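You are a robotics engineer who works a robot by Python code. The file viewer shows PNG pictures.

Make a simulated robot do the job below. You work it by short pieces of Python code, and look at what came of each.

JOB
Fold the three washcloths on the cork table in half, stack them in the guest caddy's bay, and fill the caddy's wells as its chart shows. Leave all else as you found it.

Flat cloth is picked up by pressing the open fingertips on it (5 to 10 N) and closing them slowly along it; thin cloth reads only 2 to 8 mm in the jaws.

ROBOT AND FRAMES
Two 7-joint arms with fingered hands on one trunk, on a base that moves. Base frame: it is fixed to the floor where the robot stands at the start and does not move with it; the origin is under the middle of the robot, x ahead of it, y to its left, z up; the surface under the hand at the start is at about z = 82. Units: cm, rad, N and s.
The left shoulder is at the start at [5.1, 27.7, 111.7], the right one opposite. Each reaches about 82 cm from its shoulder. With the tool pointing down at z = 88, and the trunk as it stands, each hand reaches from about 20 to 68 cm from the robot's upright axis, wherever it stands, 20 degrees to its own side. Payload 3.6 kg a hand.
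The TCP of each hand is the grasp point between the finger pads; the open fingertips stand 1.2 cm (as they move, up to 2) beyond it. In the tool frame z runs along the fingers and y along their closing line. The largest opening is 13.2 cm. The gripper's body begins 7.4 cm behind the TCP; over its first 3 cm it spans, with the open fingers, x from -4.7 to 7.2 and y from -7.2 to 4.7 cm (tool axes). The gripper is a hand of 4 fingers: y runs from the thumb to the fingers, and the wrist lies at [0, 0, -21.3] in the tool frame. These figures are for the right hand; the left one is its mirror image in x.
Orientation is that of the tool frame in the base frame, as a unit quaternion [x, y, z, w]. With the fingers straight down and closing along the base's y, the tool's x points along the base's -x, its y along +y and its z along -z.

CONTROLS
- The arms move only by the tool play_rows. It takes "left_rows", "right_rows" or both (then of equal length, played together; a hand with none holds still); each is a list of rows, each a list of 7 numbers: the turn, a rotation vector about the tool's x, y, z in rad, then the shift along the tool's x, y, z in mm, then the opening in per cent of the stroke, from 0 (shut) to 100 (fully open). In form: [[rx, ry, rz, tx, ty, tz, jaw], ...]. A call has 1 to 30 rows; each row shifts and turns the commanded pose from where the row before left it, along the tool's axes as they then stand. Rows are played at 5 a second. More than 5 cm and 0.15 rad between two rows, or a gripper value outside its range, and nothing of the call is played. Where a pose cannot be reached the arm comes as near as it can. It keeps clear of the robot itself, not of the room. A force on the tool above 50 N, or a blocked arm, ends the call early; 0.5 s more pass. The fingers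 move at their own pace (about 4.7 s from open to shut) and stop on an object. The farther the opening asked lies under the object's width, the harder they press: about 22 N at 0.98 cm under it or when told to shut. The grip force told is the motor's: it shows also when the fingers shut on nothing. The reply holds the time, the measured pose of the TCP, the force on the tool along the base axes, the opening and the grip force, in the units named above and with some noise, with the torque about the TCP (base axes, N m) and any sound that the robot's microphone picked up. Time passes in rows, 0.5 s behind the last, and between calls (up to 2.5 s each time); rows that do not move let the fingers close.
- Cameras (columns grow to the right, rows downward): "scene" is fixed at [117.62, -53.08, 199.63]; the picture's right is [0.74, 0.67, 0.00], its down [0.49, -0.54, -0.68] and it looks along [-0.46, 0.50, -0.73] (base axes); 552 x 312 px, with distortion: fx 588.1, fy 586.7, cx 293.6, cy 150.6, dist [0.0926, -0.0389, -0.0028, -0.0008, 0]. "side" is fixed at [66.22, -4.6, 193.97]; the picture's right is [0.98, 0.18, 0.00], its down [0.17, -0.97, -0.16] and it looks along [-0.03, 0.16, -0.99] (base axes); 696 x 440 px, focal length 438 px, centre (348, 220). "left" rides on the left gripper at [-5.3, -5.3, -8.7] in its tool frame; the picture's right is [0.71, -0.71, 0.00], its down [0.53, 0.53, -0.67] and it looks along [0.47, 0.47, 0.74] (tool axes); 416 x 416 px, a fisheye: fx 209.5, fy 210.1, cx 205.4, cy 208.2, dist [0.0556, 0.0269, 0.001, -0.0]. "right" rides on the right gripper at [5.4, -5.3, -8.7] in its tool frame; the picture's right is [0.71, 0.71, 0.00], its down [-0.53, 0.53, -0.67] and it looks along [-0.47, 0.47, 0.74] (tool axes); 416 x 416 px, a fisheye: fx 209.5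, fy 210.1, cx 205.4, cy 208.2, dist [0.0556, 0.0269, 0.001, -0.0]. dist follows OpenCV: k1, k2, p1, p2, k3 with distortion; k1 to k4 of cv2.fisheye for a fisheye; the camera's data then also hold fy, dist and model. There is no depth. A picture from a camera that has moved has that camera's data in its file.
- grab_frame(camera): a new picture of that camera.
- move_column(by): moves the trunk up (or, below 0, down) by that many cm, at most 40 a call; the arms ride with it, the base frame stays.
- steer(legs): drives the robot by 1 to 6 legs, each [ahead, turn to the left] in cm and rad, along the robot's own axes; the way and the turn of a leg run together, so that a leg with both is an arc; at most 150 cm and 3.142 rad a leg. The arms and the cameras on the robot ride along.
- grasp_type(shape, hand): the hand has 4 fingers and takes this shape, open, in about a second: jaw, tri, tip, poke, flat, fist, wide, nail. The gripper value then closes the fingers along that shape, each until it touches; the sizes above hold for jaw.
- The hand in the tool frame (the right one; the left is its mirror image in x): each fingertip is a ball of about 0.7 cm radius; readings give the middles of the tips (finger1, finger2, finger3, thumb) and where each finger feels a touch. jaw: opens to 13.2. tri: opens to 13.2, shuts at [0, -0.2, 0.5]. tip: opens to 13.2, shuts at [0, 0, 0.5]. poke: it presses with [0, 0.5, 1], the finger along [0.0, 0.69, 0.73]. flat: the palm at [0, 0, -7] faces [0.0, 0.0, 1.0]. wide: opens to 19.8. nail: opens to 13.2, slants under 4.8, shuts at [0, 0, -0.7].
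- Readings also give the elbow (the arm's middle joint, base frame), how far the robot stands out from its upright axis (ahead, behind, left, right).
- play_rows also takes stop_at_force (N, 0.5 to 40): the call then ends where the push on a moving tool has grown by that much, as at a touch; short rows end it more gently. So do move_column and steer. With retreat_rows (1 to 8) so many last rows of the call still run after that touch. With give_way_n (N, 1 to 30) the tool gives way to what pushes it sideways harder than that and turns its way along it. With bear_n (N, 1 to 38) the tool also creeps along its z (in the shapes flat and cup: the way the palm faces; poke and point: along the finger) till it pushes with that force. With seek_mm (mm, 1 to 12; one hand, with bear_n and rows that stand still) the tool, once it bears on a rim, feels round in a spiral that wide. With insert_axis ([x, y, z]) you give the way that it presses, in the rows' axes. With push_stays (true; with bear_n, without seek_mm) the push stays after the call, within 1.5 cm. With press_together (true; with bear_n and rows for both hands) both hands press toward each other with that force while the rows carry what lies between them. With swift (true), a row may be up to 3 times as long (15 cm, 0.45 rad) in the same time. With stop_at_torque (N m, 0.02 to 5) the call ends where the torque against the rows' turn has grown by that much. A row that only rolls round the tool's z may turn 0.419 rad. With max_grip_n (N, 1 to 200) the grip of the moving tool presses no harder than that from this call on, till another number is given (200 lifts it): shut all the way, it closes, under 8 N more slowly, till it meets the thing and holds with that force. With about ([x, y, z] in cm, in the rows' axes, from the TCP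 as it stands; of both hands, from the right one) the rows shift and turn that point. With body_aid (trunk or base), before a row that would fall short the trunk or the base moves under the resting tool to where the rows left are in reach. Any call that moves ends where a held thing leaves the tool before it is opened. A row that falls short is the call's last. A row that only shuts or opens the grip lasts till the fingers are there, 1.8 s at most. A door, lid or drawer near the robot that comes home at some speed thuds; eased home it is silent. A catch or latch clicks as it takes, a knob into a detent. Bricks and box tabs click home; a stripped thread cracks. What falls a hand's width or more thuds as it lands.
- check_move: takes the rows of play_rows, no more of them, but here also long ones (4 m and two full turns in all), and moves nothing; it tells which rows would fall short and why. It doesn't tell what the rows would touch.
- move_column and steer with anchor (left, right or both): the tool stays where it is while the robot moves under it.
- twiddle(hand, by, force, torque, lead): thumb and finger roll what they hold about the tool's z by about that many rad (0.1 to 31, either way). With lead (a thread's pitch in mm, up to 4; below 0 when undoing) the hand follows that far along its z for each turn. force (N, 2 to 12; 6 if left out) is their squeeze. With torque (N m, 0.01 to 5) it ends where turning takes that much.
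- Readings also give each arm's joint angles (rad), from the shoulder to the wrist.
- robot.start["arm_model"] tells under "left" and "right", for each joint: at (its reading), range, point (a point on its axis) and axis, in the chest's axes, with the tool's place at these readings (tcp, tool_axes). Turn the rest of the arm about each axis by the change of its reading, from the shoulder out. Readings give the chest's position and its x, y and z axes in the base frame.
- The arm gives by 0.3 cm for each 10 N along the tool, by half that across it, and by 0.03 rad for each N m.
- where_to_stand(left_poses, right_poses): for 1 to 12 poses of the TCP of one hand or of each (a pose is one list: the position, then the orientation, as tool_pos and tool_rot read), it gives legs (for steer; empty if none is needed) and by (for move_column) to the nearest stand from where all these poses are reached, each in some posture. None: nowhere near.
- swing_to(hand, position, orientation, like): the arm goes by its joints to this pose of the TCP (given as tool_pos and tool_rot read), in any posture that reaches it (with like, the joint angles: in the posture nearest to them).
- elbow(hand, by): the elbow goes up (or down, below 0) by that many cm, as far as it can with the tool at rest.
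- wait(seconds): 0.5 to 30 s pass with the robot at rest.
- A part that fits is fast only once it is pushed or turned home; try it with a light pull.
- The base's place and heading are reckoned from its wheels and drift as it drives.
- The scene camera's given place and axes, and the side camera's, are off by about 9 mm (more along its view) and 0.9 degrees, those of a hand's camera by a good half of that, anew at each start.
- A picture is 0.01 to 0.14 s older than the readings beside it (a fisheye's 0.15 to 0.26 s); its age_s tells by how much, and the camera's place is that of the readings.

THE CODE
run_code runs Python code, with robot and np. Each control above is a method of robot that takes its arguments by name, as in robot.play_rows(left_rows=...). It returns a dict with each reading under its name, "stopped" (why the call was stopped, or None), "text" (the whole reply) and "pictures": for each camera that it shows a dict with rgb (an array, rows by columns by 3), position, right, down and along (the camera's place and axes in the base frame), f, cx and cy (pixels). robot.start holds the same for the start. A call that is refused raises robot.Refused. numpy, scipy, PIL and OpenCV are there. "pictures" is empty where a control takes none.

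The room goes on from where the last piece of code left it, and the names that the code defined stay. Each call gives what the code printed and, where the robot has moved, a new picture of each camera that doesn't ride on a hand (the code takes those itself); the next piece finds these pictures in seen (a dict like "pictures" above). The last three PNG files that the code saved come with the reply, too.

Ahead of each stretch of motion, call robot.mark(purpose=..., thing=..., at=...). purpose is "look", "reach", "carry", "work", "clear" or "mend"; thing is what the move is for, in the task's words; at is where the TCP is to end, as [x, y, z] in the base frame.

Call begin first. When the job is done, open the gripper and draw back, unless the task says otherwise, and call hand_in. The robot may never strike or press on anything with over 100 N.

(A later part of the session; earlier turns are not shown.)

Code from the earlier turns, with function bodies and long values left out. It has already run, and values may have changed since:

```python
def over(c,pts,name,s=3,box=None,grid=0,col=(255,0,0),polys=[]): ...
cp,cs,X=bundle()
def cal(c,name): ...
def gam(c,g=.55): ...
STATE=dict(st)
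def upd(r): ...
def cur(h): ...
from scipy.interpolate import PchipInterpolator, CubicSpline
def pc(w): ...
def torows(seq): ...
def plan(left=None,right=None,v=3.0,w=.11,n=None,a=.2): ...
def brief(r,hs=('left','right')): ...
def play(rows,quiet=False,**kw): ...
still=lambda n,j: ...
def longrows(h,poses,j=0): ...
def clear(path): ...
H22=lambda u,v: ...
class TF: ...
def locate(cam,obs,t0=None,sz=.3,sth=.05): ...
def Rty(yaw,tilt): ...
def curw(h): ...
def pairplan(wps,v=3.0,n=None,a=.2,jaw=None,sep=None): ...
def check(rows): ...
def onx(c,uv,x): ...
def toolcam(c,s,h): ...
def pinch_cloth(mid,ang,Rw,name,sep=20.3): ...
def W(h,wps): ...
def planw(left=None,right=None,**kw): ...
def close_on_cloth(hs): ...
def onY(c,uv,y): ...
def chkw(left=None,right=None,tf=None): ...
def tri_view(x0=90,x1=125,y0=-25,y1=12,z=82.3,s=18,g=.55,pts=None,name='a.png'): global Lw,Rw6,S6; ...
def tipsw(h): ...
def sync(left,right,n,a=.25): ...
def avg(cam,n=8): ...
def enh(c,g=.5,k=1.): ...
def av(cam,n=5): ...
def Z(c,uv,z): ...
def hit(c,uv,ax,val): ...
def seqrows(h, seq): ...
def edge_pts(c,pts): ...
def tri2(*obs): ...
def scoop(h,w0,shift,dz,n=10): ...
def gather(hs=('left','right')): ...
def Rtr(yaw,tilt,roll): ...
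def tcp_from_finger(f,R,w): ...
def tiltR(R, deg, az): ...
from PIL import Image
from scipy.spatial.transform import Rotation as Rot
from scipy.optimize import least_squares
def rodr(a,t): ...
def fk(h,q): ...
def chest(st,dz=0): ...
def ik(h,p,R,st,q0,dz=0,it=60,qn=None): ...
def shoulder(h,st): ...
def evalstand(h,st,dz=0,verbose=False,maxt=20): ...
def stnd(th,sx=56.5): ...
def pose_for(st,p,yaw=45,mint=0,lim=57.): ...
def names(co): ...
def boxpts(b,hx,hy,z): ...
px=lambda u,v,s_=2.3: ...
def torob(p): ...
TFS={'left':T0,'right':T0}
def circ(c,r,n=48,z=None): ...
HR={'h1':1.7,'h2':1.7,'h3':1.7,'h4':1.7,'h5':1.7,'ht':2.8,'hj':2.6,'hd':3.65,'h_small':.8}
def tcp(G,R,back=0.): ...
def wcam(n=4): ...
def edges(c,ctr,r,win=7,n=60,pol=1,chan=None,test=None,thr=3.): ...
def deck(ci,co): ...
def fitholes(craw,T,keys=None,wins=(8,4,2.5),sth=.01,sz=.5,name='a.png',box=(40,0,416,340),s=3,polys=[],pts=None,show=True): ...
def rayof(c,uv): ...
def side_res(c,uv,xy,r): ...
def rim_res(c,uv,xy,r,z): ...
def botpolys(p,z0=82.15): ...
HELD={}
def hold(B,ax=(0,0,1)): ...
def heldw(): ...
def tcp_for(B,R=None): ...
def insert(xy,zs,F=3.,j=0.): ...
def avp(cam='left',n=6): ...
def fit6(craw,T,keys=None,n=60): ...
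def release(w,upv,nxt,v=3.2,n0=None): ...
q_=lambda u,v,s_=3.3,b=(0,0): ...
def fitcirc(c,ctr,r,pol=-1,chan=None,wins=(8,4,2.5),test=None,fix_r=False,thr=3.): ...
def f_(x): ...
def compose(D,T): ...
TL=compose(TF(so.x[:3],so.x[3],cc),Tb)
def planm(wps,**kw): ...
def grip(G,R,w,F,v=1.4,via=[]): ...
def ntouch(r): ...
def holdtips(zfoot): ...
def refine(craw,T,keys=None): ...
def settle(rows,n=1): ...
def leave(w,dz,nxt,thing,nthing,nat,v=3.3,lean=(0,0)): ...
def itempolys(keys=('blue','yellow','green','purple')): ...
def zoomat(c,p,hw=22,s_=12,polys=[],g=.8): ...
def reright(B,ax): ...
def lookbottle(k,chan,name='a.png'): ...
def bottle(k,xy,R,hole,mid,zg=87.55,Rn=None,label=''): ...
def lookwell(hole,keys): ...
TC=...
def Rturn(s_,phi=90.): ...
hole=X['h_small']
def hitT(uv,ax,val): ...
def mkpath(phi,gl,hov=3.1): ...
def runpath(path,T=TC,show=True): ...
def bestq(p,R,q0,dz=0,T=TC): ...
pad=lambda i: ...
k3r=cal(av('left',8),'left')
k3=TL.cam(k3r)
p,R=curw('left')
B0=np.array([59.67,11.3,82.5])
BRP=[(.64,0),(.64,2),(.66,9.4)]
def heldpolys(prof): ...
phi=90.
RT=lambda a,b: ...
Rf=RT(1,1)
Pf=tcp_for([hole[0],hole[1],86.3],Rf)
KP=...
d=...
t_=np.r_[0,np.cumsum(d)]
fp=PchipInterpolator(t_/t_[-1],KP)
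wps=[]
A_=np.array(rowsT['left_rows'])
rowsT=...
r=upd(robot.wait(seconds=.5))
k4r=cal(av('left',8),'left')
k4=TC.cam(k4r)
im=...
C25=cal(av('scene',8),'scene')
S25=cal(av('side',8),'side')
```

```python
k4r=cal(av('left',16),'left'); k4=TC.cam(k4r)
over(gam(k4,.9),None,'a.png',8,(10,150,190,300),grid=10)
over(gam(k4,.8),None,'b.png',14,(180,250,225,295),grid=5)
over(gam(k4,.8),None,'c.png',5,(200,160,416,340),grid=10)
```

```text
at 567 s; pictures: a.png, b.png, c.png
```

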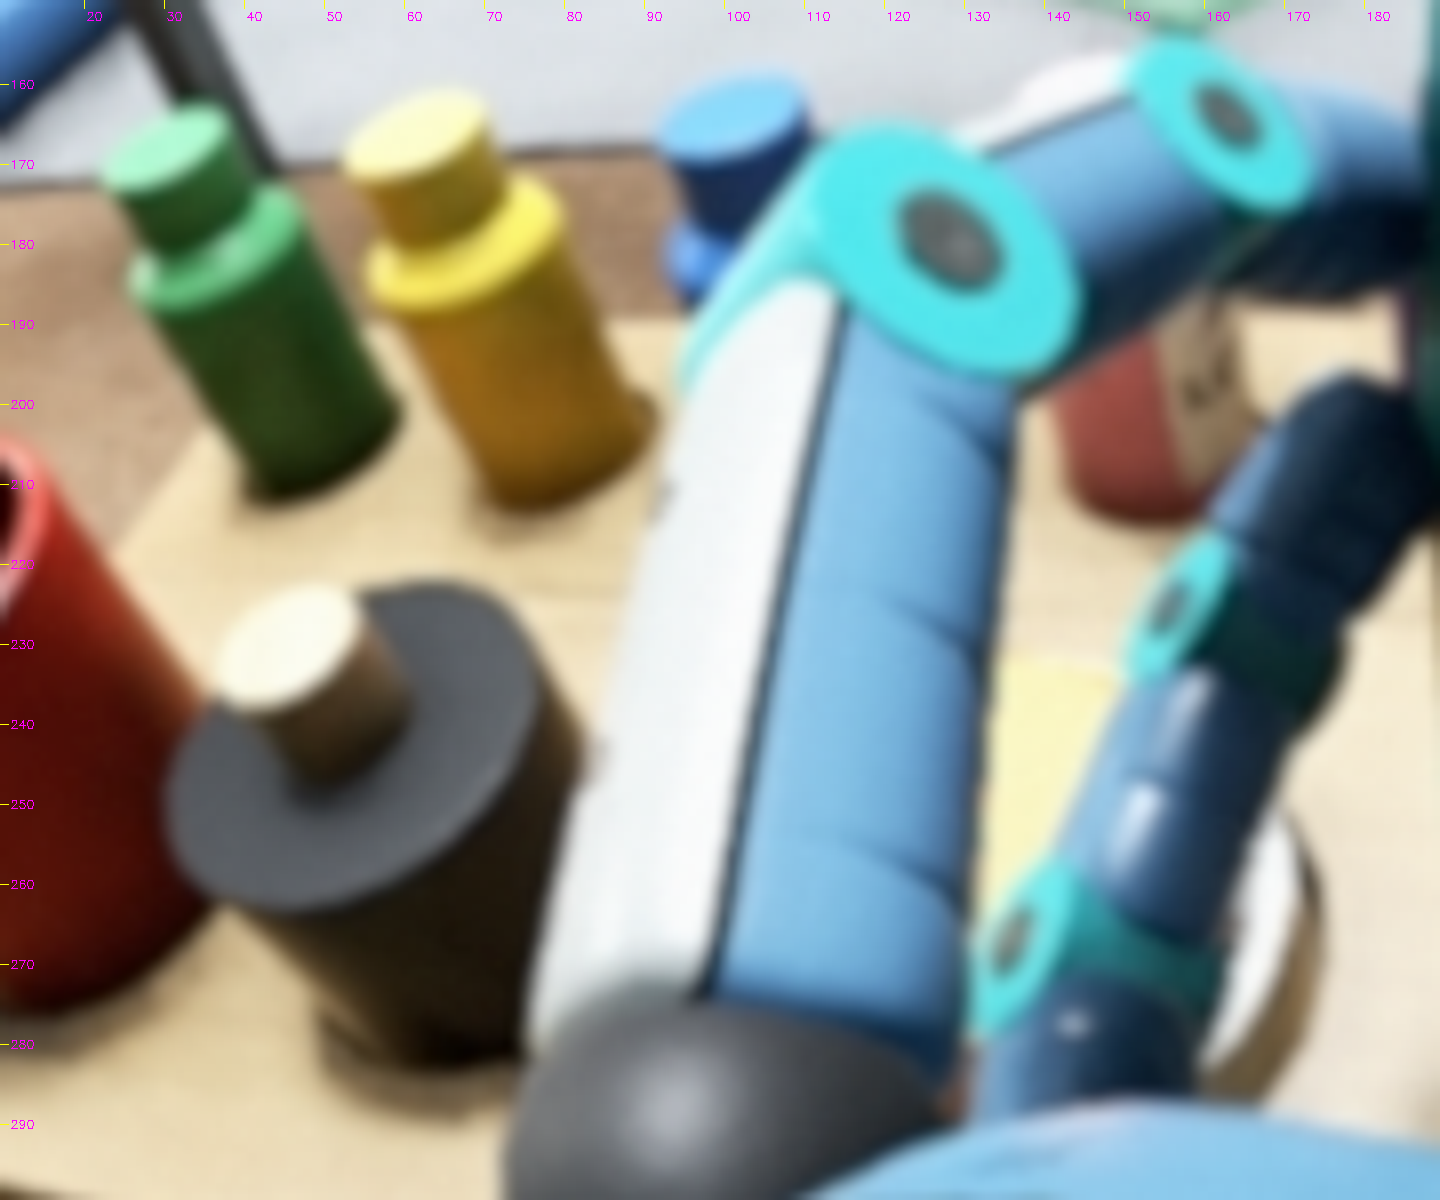

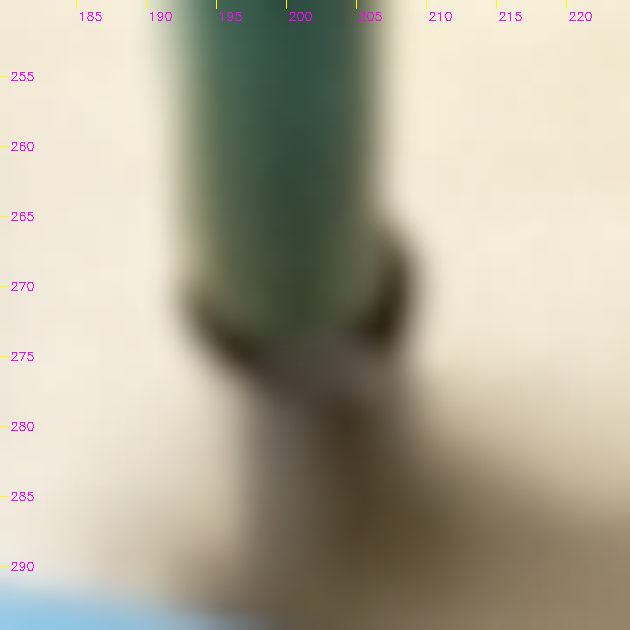

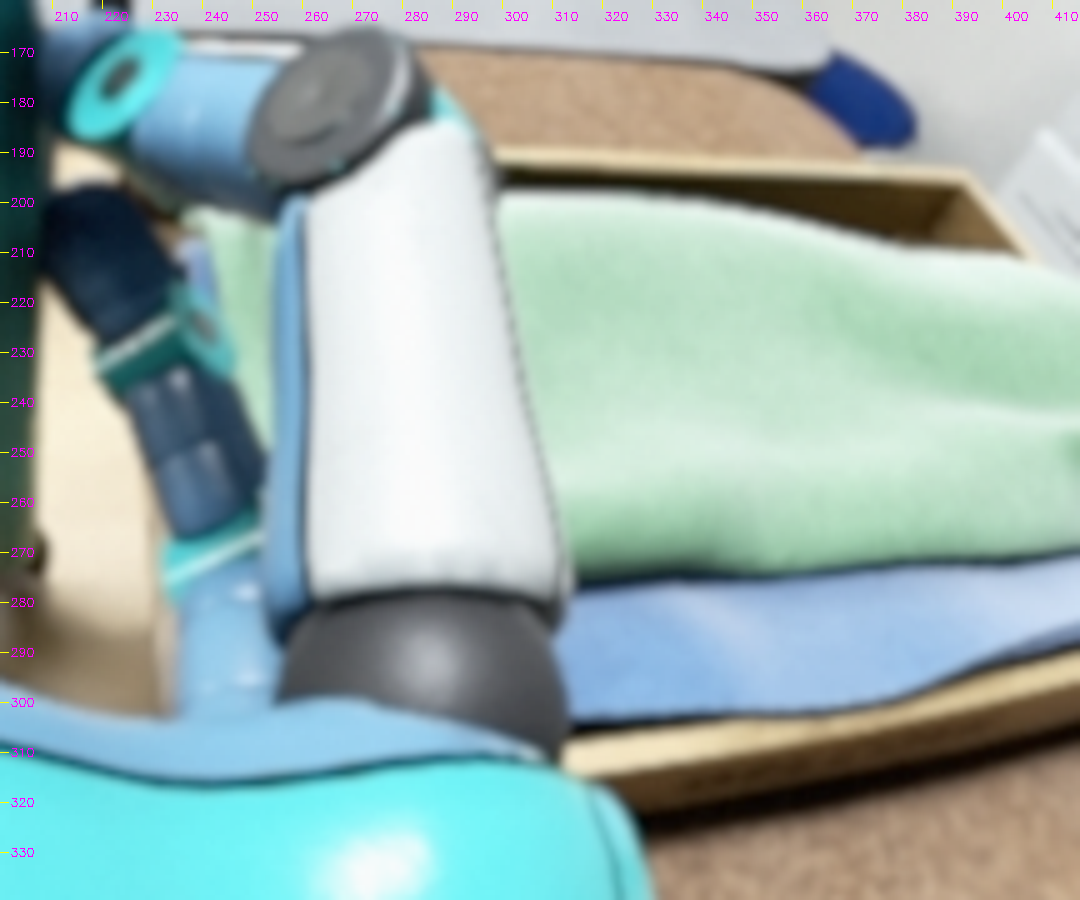

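```python
RIM={'h_small':[(209.3,269.5),(192.2,271),(197,277),(201.5,278.3),(208,275),(207.5,265.7)],'h1':[(44.5,212.6),(59.5,201),(54,208.5),(40,210)],'h2':[(76,213.5),(91.5,201),(85,210.5)],'h4':[(153,215),(144,211)],'hj':[(64,283),(72,282)],'ht':[(15,276.3),(28,271)],'hd':[(175,268),(173,277),(168,287),(173,257)]}
RR_={'h_small':.82,'h1':1.7,'h2':1.7,'h4':1.7,'hj':2.58,'ht':2.77,'hd':3.65}
CAPS=[('h1',(30.5,168.3),90.65),('h2',(61.7,166.3),90.65),('h3',(101,164.3),90.65),('hj',(45.3,230.6),90.0)]
def cx_(c,x):
    d=dict(c); Q=Rot.from_rotvec(x[3:6]); d['position']=np.array(c['position'])+x[:3]
    for k in('right','down','along'): d[k]=Q.apply(c[k])
    return d
def f_(x,sr):
    c=cx_(k4,x); o=[]
    for k,us in RIM.items(): o+=[rim_res(c,u,X[k][:2],RR_[k],84.49)/(.04 if k=='h_small' else .07) for u in us]
    for k,u,z in CAPS: o+=list((Z(c,u,z+x[6])[:2]-X[k][:2])/.25)
    for u in((87,189.2),(172,187.8)):
        w=Z(c,u,84.49); o.append((w[1]-(27.58-.0197*(w[0]-65)))/.15)
    return np.r_[o,(x[3:6]-np.radians([-.45,0,0]))/np.radians(sr),x[6]/.15]
B_,ax_=heldw()
for sr in (.3,1.,3.):
    so=least_squares(f_,np.zeros(7),args=(sr,),loss='soft_l1'); x=so.x; c=cx_(k4,x)
    J=so.jac; sd=np.sqrt(np.diag(np.linalg.inv(J.T@J)))
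    Bn=c['position']+Rot.from_rotvec(x[3:6]).apply(B_-k4['position'])
    print(x[:3].round(2),np.degrees(x[3:6]).round(2),x[6].round(2),'sd',sd[:3].round(2),'rms',np.sqrt(np.mean(so.fun**2)).round(2),'end',Bn.round(2))
    if sr==1.: k4f=c; xf=x
print('end by image at z',[(z,Z(k4f,(199.6,268.3),z).round(2)) for z in (85.5,86,86.4)])
# fixed cameras: head top and caps
C25=cal(av('scene',12),'scene'); S25=cal(av('side',12),'side')
print('bristle top',tri2((C25,(425.2,219.5)),(S25,(476.7,217.0))))
print('purple',tri2((C25,(435.2,225.7)),(S25,(463.1,190.3))),X['h5'])
Image.fromarray(np.hstack([over(gam(C25,1.3),None,None,20,(405,205,445,245),grid=5),over(gam(S25,1.6),None,None,20,(450,185,490,225),grid=5)])).save('a.png')
```

```text
[ 0.02 -0.2  -0.28] [-1.   -0.04  0.02] 0.02 sd [0.09 0.09 0.14] rms 0.75 end [90.37 14.59 85.92]
[ 0.01 -0.15 -0.18] [-1.26 -0.09  0.01] 0.02 sd [0.13 0.11 0.18] rms 0.67 end [90.38 14.56 85.98]
[ 0.01 -0.14 -0.15] [-1.33 -0.11 -0.  ] 0.02 sd [0.14 0.12 0.19] rms 0.65 end [90.38 14.56 86.  ]
end by image at z [(85.5, array([90.18, 14.71, 85.5 ])), (86, array([90.19, 14.43, 86.  ])), (86.4, array([90.2, 14.2, 86.4]))]
bristle top (array([ 90.66,  15.14, 102.99]), [0.03, 0.03])
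purple (array([89.8 , 23.88, 90.72]), [0.07, 0.07]) [89.89 23.88 84.49]
at 567 s; pictures: a.png
```

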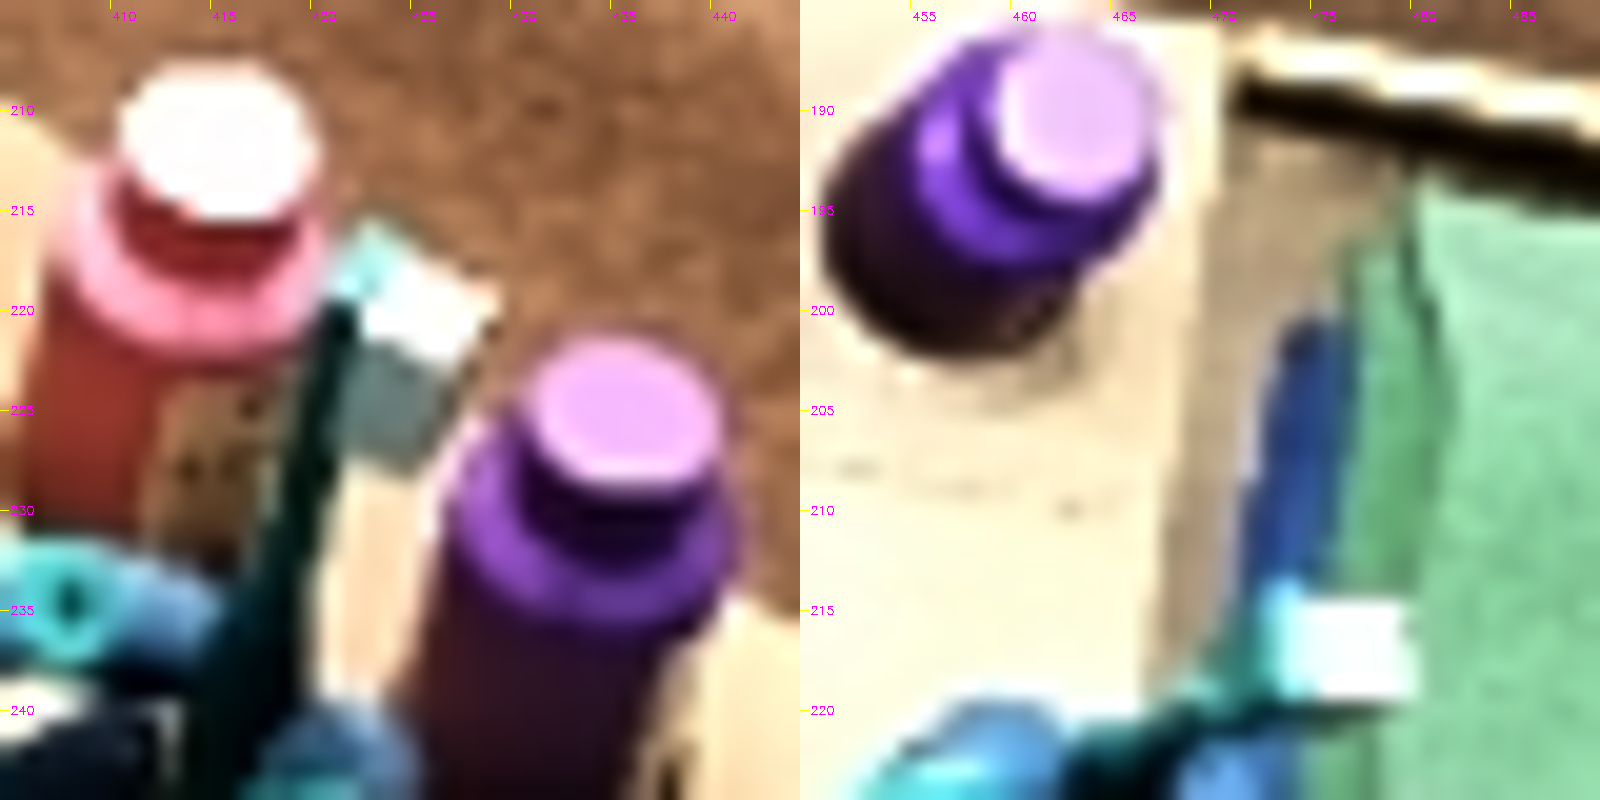

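```python
p0,R0=cur('left')
ds=[(.05,.25,-.15),(.09,.45,-.35),(.09,.46,-.55),(.09,.46,-.75),(.09,.46,-.93),(.09,.46,-1.1),(.09,.46,-1.27),(.09,.46,-1.45),(.09,.455,-1.7),(.09,.45,-2.0),(.09,.44,-2.3),(.09,.43,-2.6),(.09,.425,-2.82),(.09,.42,-3.0),(.09,.42,-3.15),(.09,.42,-3.3),(.09,.42,-3.45),(.09,.42,-3.6),(.09,.42,-3.75),(.09,.42,-3.9)]
rows={'left_rows':torows([(p0,R0,0.)]+[(p0+np.array(d),R0,0.) for d in ds])}
if check(rows):
    r=play(rows,stop_at_force=2.5); print(cur('left')[0]-p0,(cur('left')[1]*R0.inv()).as_rotvec(),r['left_joint angles'],r['left_wrist_torque'])
```

```text
['every row is in reach']
t 570.4 stopped: stopped in row 16 (left hand): the force on the tool changed by as much as was asked; the commanded pose now lies on the row's line, as far along as the tool got
  left pos [89.37, 16.43, 91.64] rot [0.661, -0.273, -0.269, -0.645] F [0.2, -0.5, 0.0] w 2.03 gf 7.5 elb [77.19, 3.79, 117.11]
  + left_touch [[-1.28, -0.24, 0.48], [0.34, 1.37, 0.44], [1.18, 0.27, 0.41], [-0.26, -1.26, 0.47]]
  + left joints allow a turn about the tool's z of [5.061, -1.047]
  + stopped in row 16 (left hand) the force on the tool changed by as much as was asked; the commanded pose now lies on the row's line, as far along as the tool got
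[ 0.05  0.43 -3.01] [0. 0. 0.] [1.791, 0.581, -2.332, 1.922, -2.512, 1.939, 1.963] [0.0, 0.01, 0.04]
at 570 s; pictures: scene, side
```

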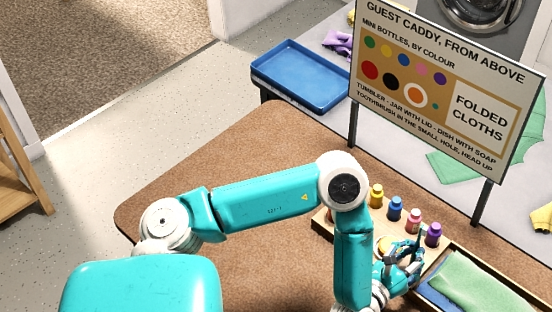

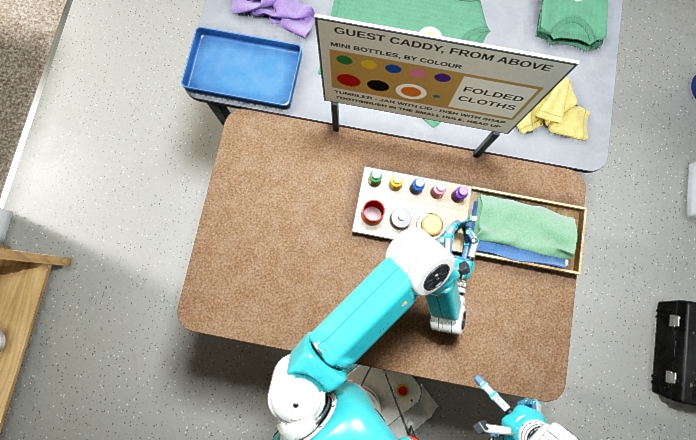

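```python
k5r=cal(av('left',12),'left'); k5=TC.cam(k5r)
im=np.hstack([over(gam(k5,.8),None,None,2.8125,(20,0,400,320),grid=20),over(gam(k5,.7),None,None,9,(160,210,240,310),grid=10)]); Image.fromarray(im).save('a.png')
```

```text
at 570 s; pictures: a.png
```

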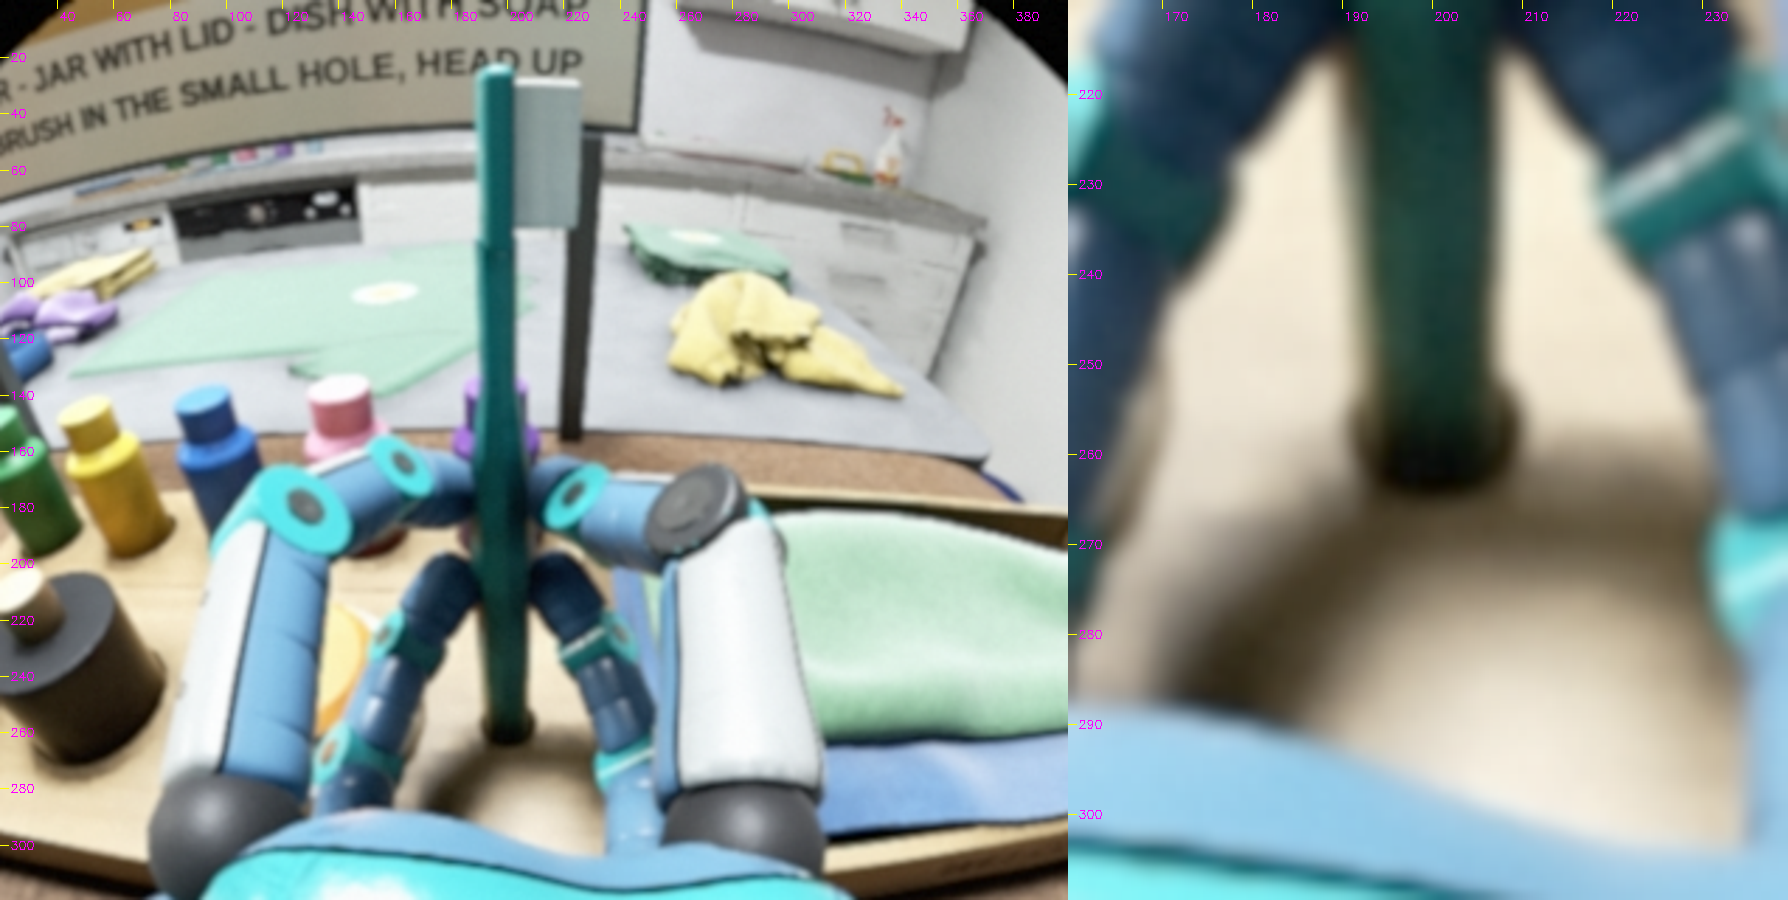

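```python
p,R=curw('left')
back=[(TC,p+[0,-2.2,.3],R,pc(4.2)),(TC,p+[0,-4.5,1.2],RT(1,.96),pc(4.4)),(TC,p+[-1.5,-9,5],RT(.96,.72),pc(7)),(TC,p+[-4,-15,8],RT(.85,.3),pc(9))]
chkw(left=[(a,b) for _,a,b,_ in back],tf={'left':TC})
robot.mark(purpose='clear',thing='toothbrush',at=[float(x) for x in TC.o(back[-1][1])])
r=play({'left_rows':still(1,pc(4.2))}); print(r.get('left_touch'))
rows=settle(planm(back,v=1.8,w=.1)); print(len(rows['left_rows']))
if check(rows): r=play(rows)
```

```text
['every row is in reach']
t 571.5 stopped: None
  left pos [89.36, 16.45, 91.66] rot [0.661, -0.273, -0.269, -0.645] F [0.1, -0.4, -0.1] w 4.23 gf 0.0 elb [77.19, 3.79, 117.11]
  + left_mean force [0.19, -0.49, -0.11]
  + right_mean force [0.1, -0.26, 0.35]
  + left joints allow a turn about the tool's z of [5.061, -1.047]
None
20
['every row is in reach']
t 576.2 stopped: None
  left pos [85.46, 1.31, 99.52] rot [0.787, -0.573, -0.039, -0.227] F [0.1, -0.2, 0.2] w 8.79 gf 0.1 elb [57.1, 2.62, 131.41]
  + left joints allow a turn about the tool's z of [4.014, -1.92]
at 576 s; pictures: scene, side
```

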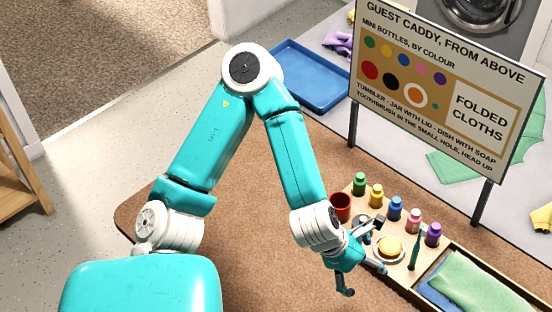

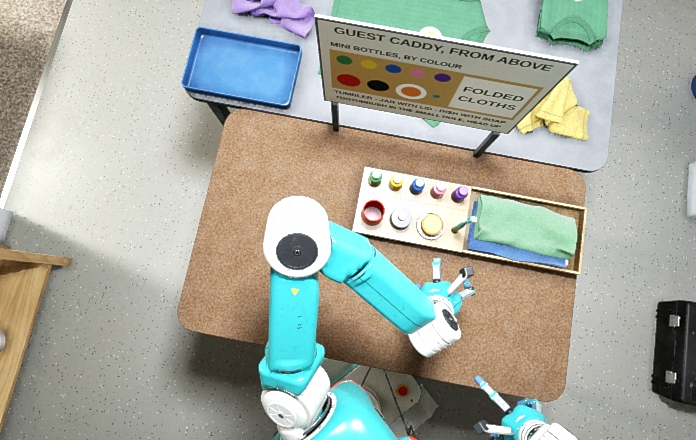

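```python
CF=cal(av('scene',10),'scene'); SF=cal(av('side',10),'side')
over(gam(SF,1.3),None,'a.png',5,(310,10,600,290))
over(gam(CF,1.1),None,'b.png',6,(300,130,552,312))
d0=np.abs(SF['rgb'].astype(float)-robot.start['pictures']['side']['rgb'].astype(float))
Image.fromarray(np.vstack([robot.start['pictures']['side']['rgb'],SF['rgb']])).resize((1044,1320),Image.LANCZOS).save('c.png')
```

```text
at 576 s; pictures: a.png, b.png, c.png
```

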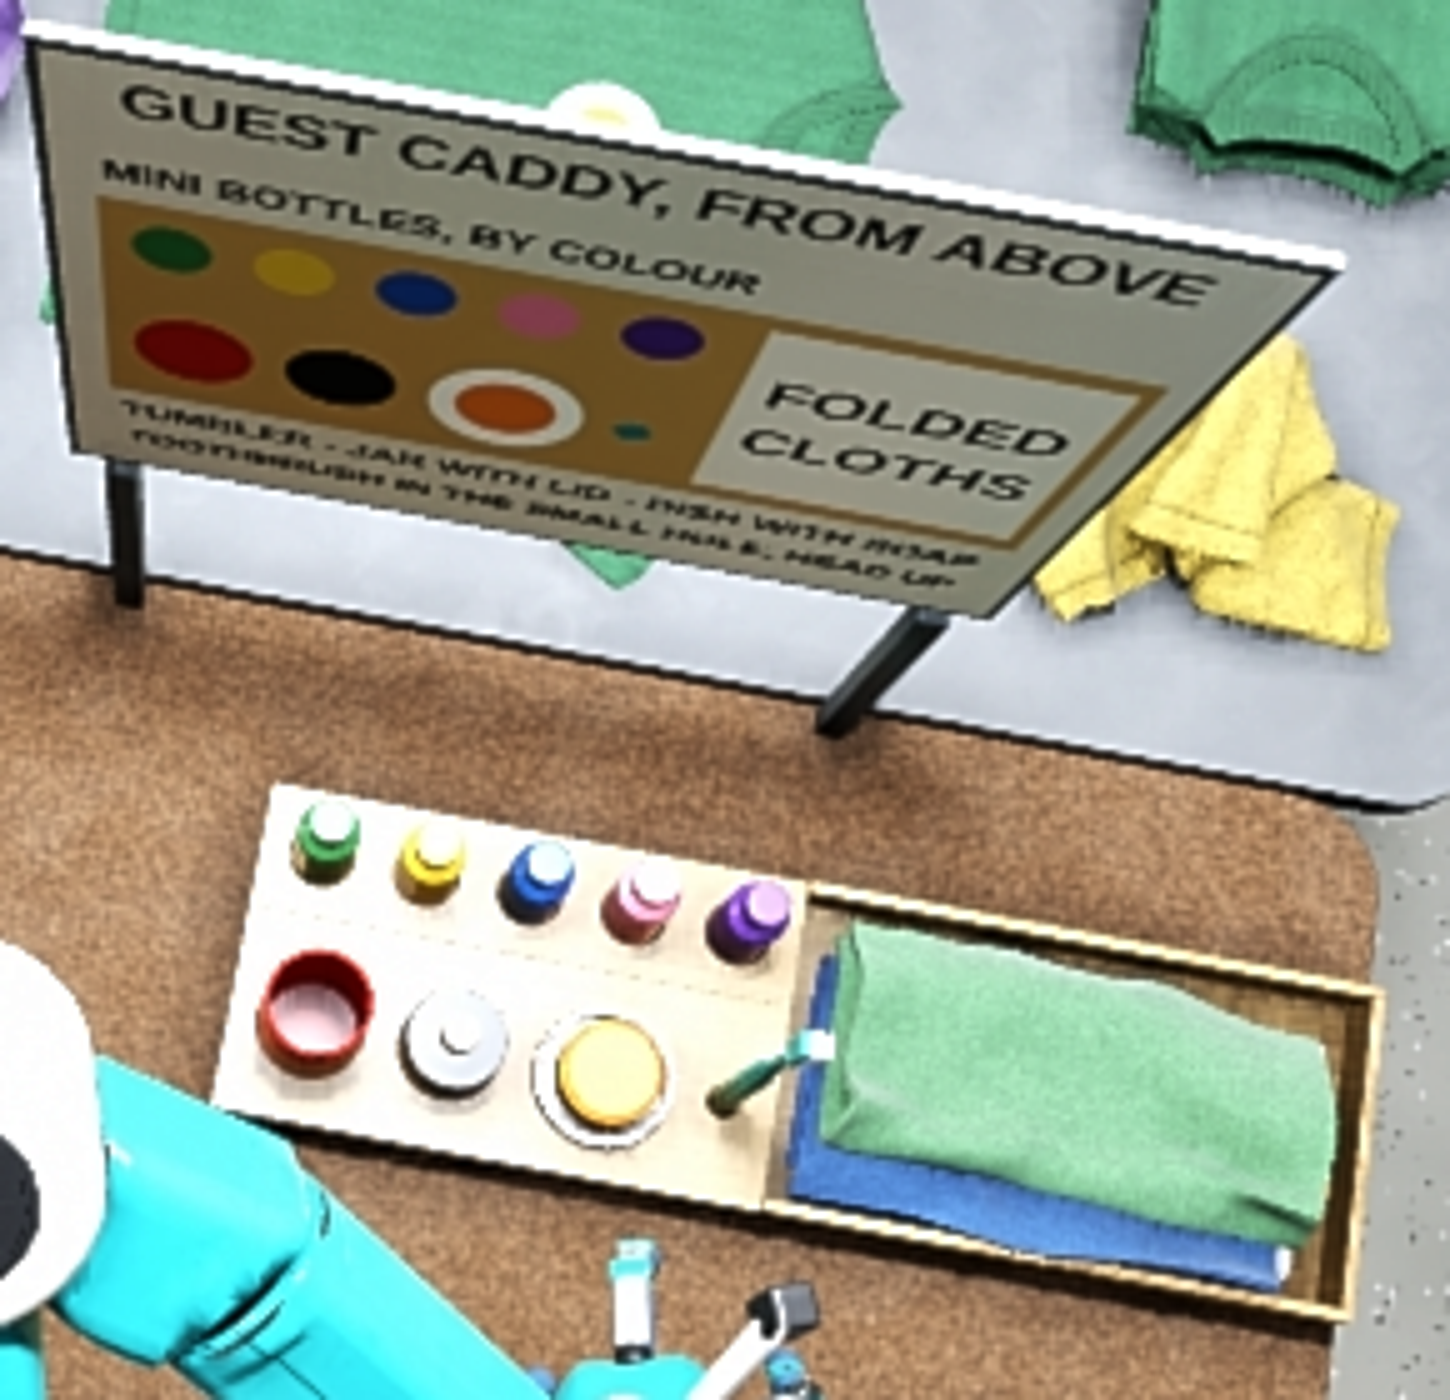

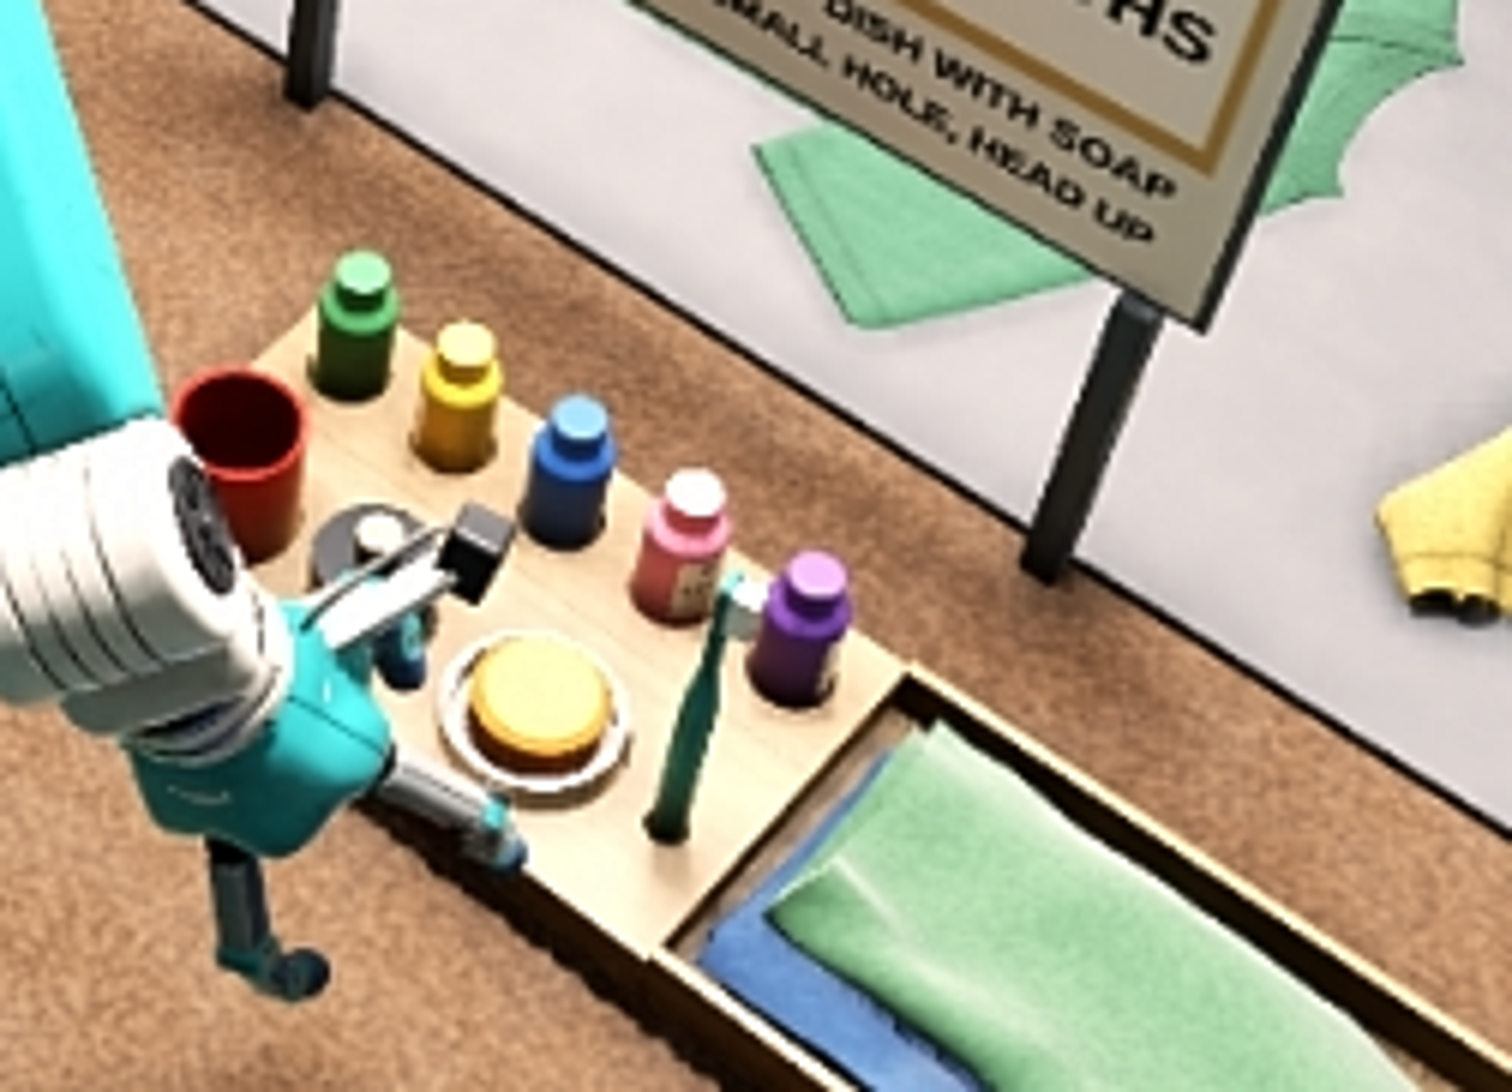

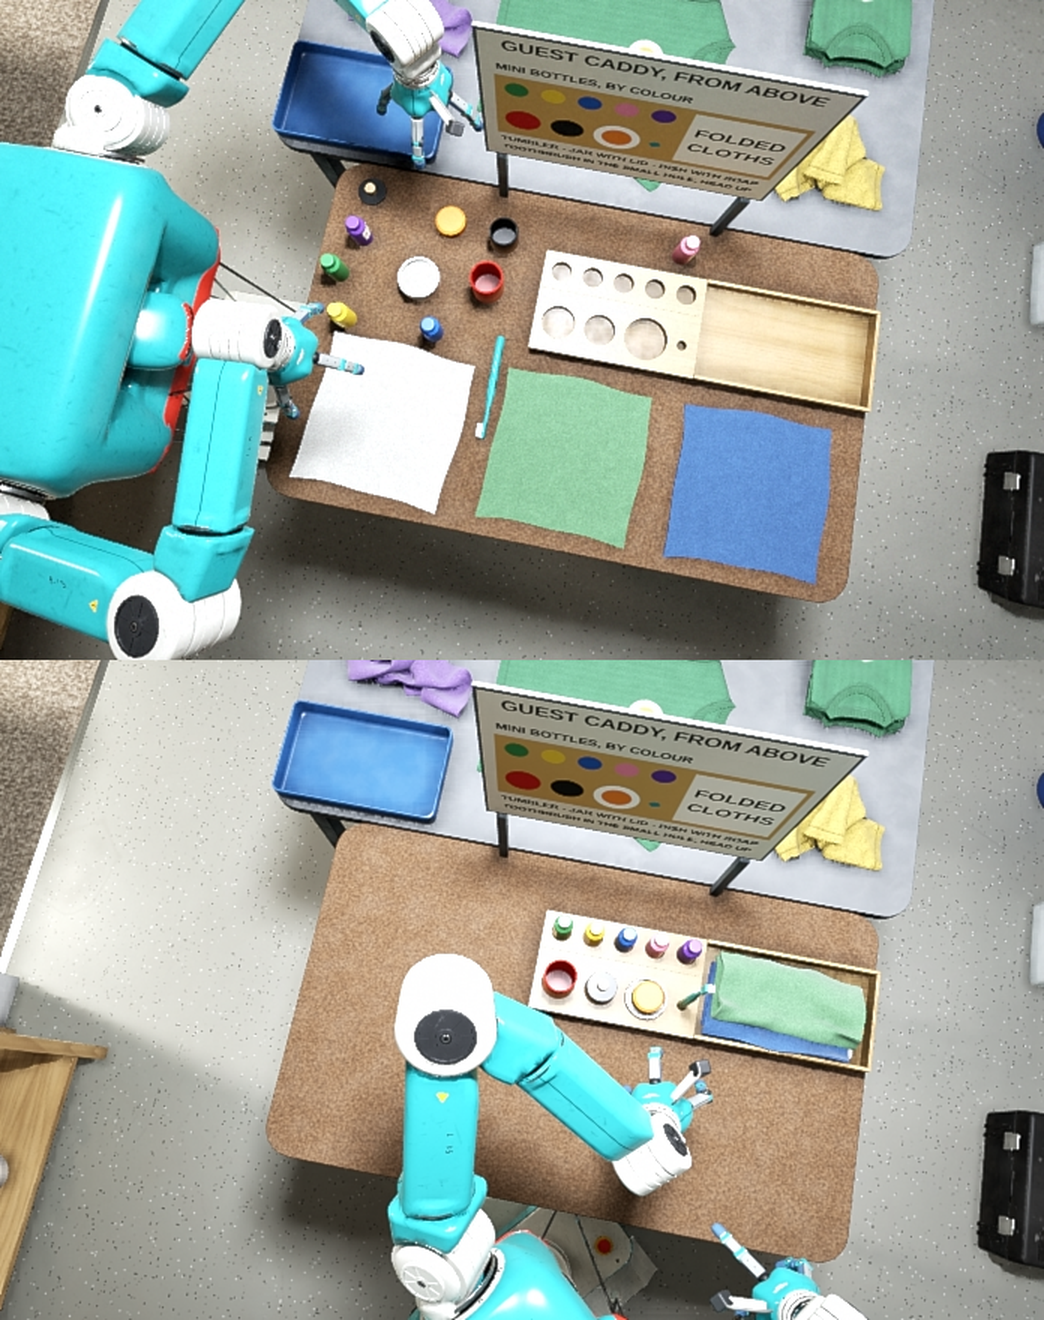

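```python
A=lambda u,v:q_(u,v,5,(310,10)); Bq=lambda u,v:q_(u,v,6,(300,130))
for n_,a_,b_ in (('green',(333,820),(362,270)),('yellow',(440,843),(466,342)),('blue',(549,863),(580,416)),('pink',(655,882),(695,490)),('purple',(768,902),(818,572)),('soap',(612,1068),(541,690)),('knob',(459,1037),(384,529)),('tumbler',(318,1005),(240,417)),('brush top',(798,1043),(733,582))):
    print(n_,tri2((SF,A(*a_)),(CF,Bq(*b_))))
print(tipsw('left').round(1),STATE['left_gripper_width'],STATE['right_gripper_width'])
```

```text
green (array([68.18, 24.27, 91.14]), [0.04, 0.04])
yellow (array([73.54, 24.03, 91.14]), [0.03, 0.03])
blue (array([78.98, 24.02, 91.04]), [0.01, 0.01])
pink (array([84.26, 24.02, 90.96]), [0.04, 0.04])
purple (array([89.82, 23.95, 90.92]), [0.0, 0.0])
soap (array([84.07, 15.21, 87.04]), [0.06, 0.06])
knob (array([76.17, 15.03, 90.19]), [0.2, 0.2])
tumbler (array([69.06, 15.18, 90.95]), [0.1, 0.1])
brush top (array([90.08, 15.46, 99.53]), [0.11, 0.11])
[[ 84.8   4.7 100.7]
 [ 81.8  -1.   97.4]
 [ 88.2  -4.4  97.4]
 [ 91.2   1.3 100.6]] 8.79 5.92
at 576 s; pictures: none, as the robot has not moved
```

Request:
hand_in()

```text
Handed in.
```

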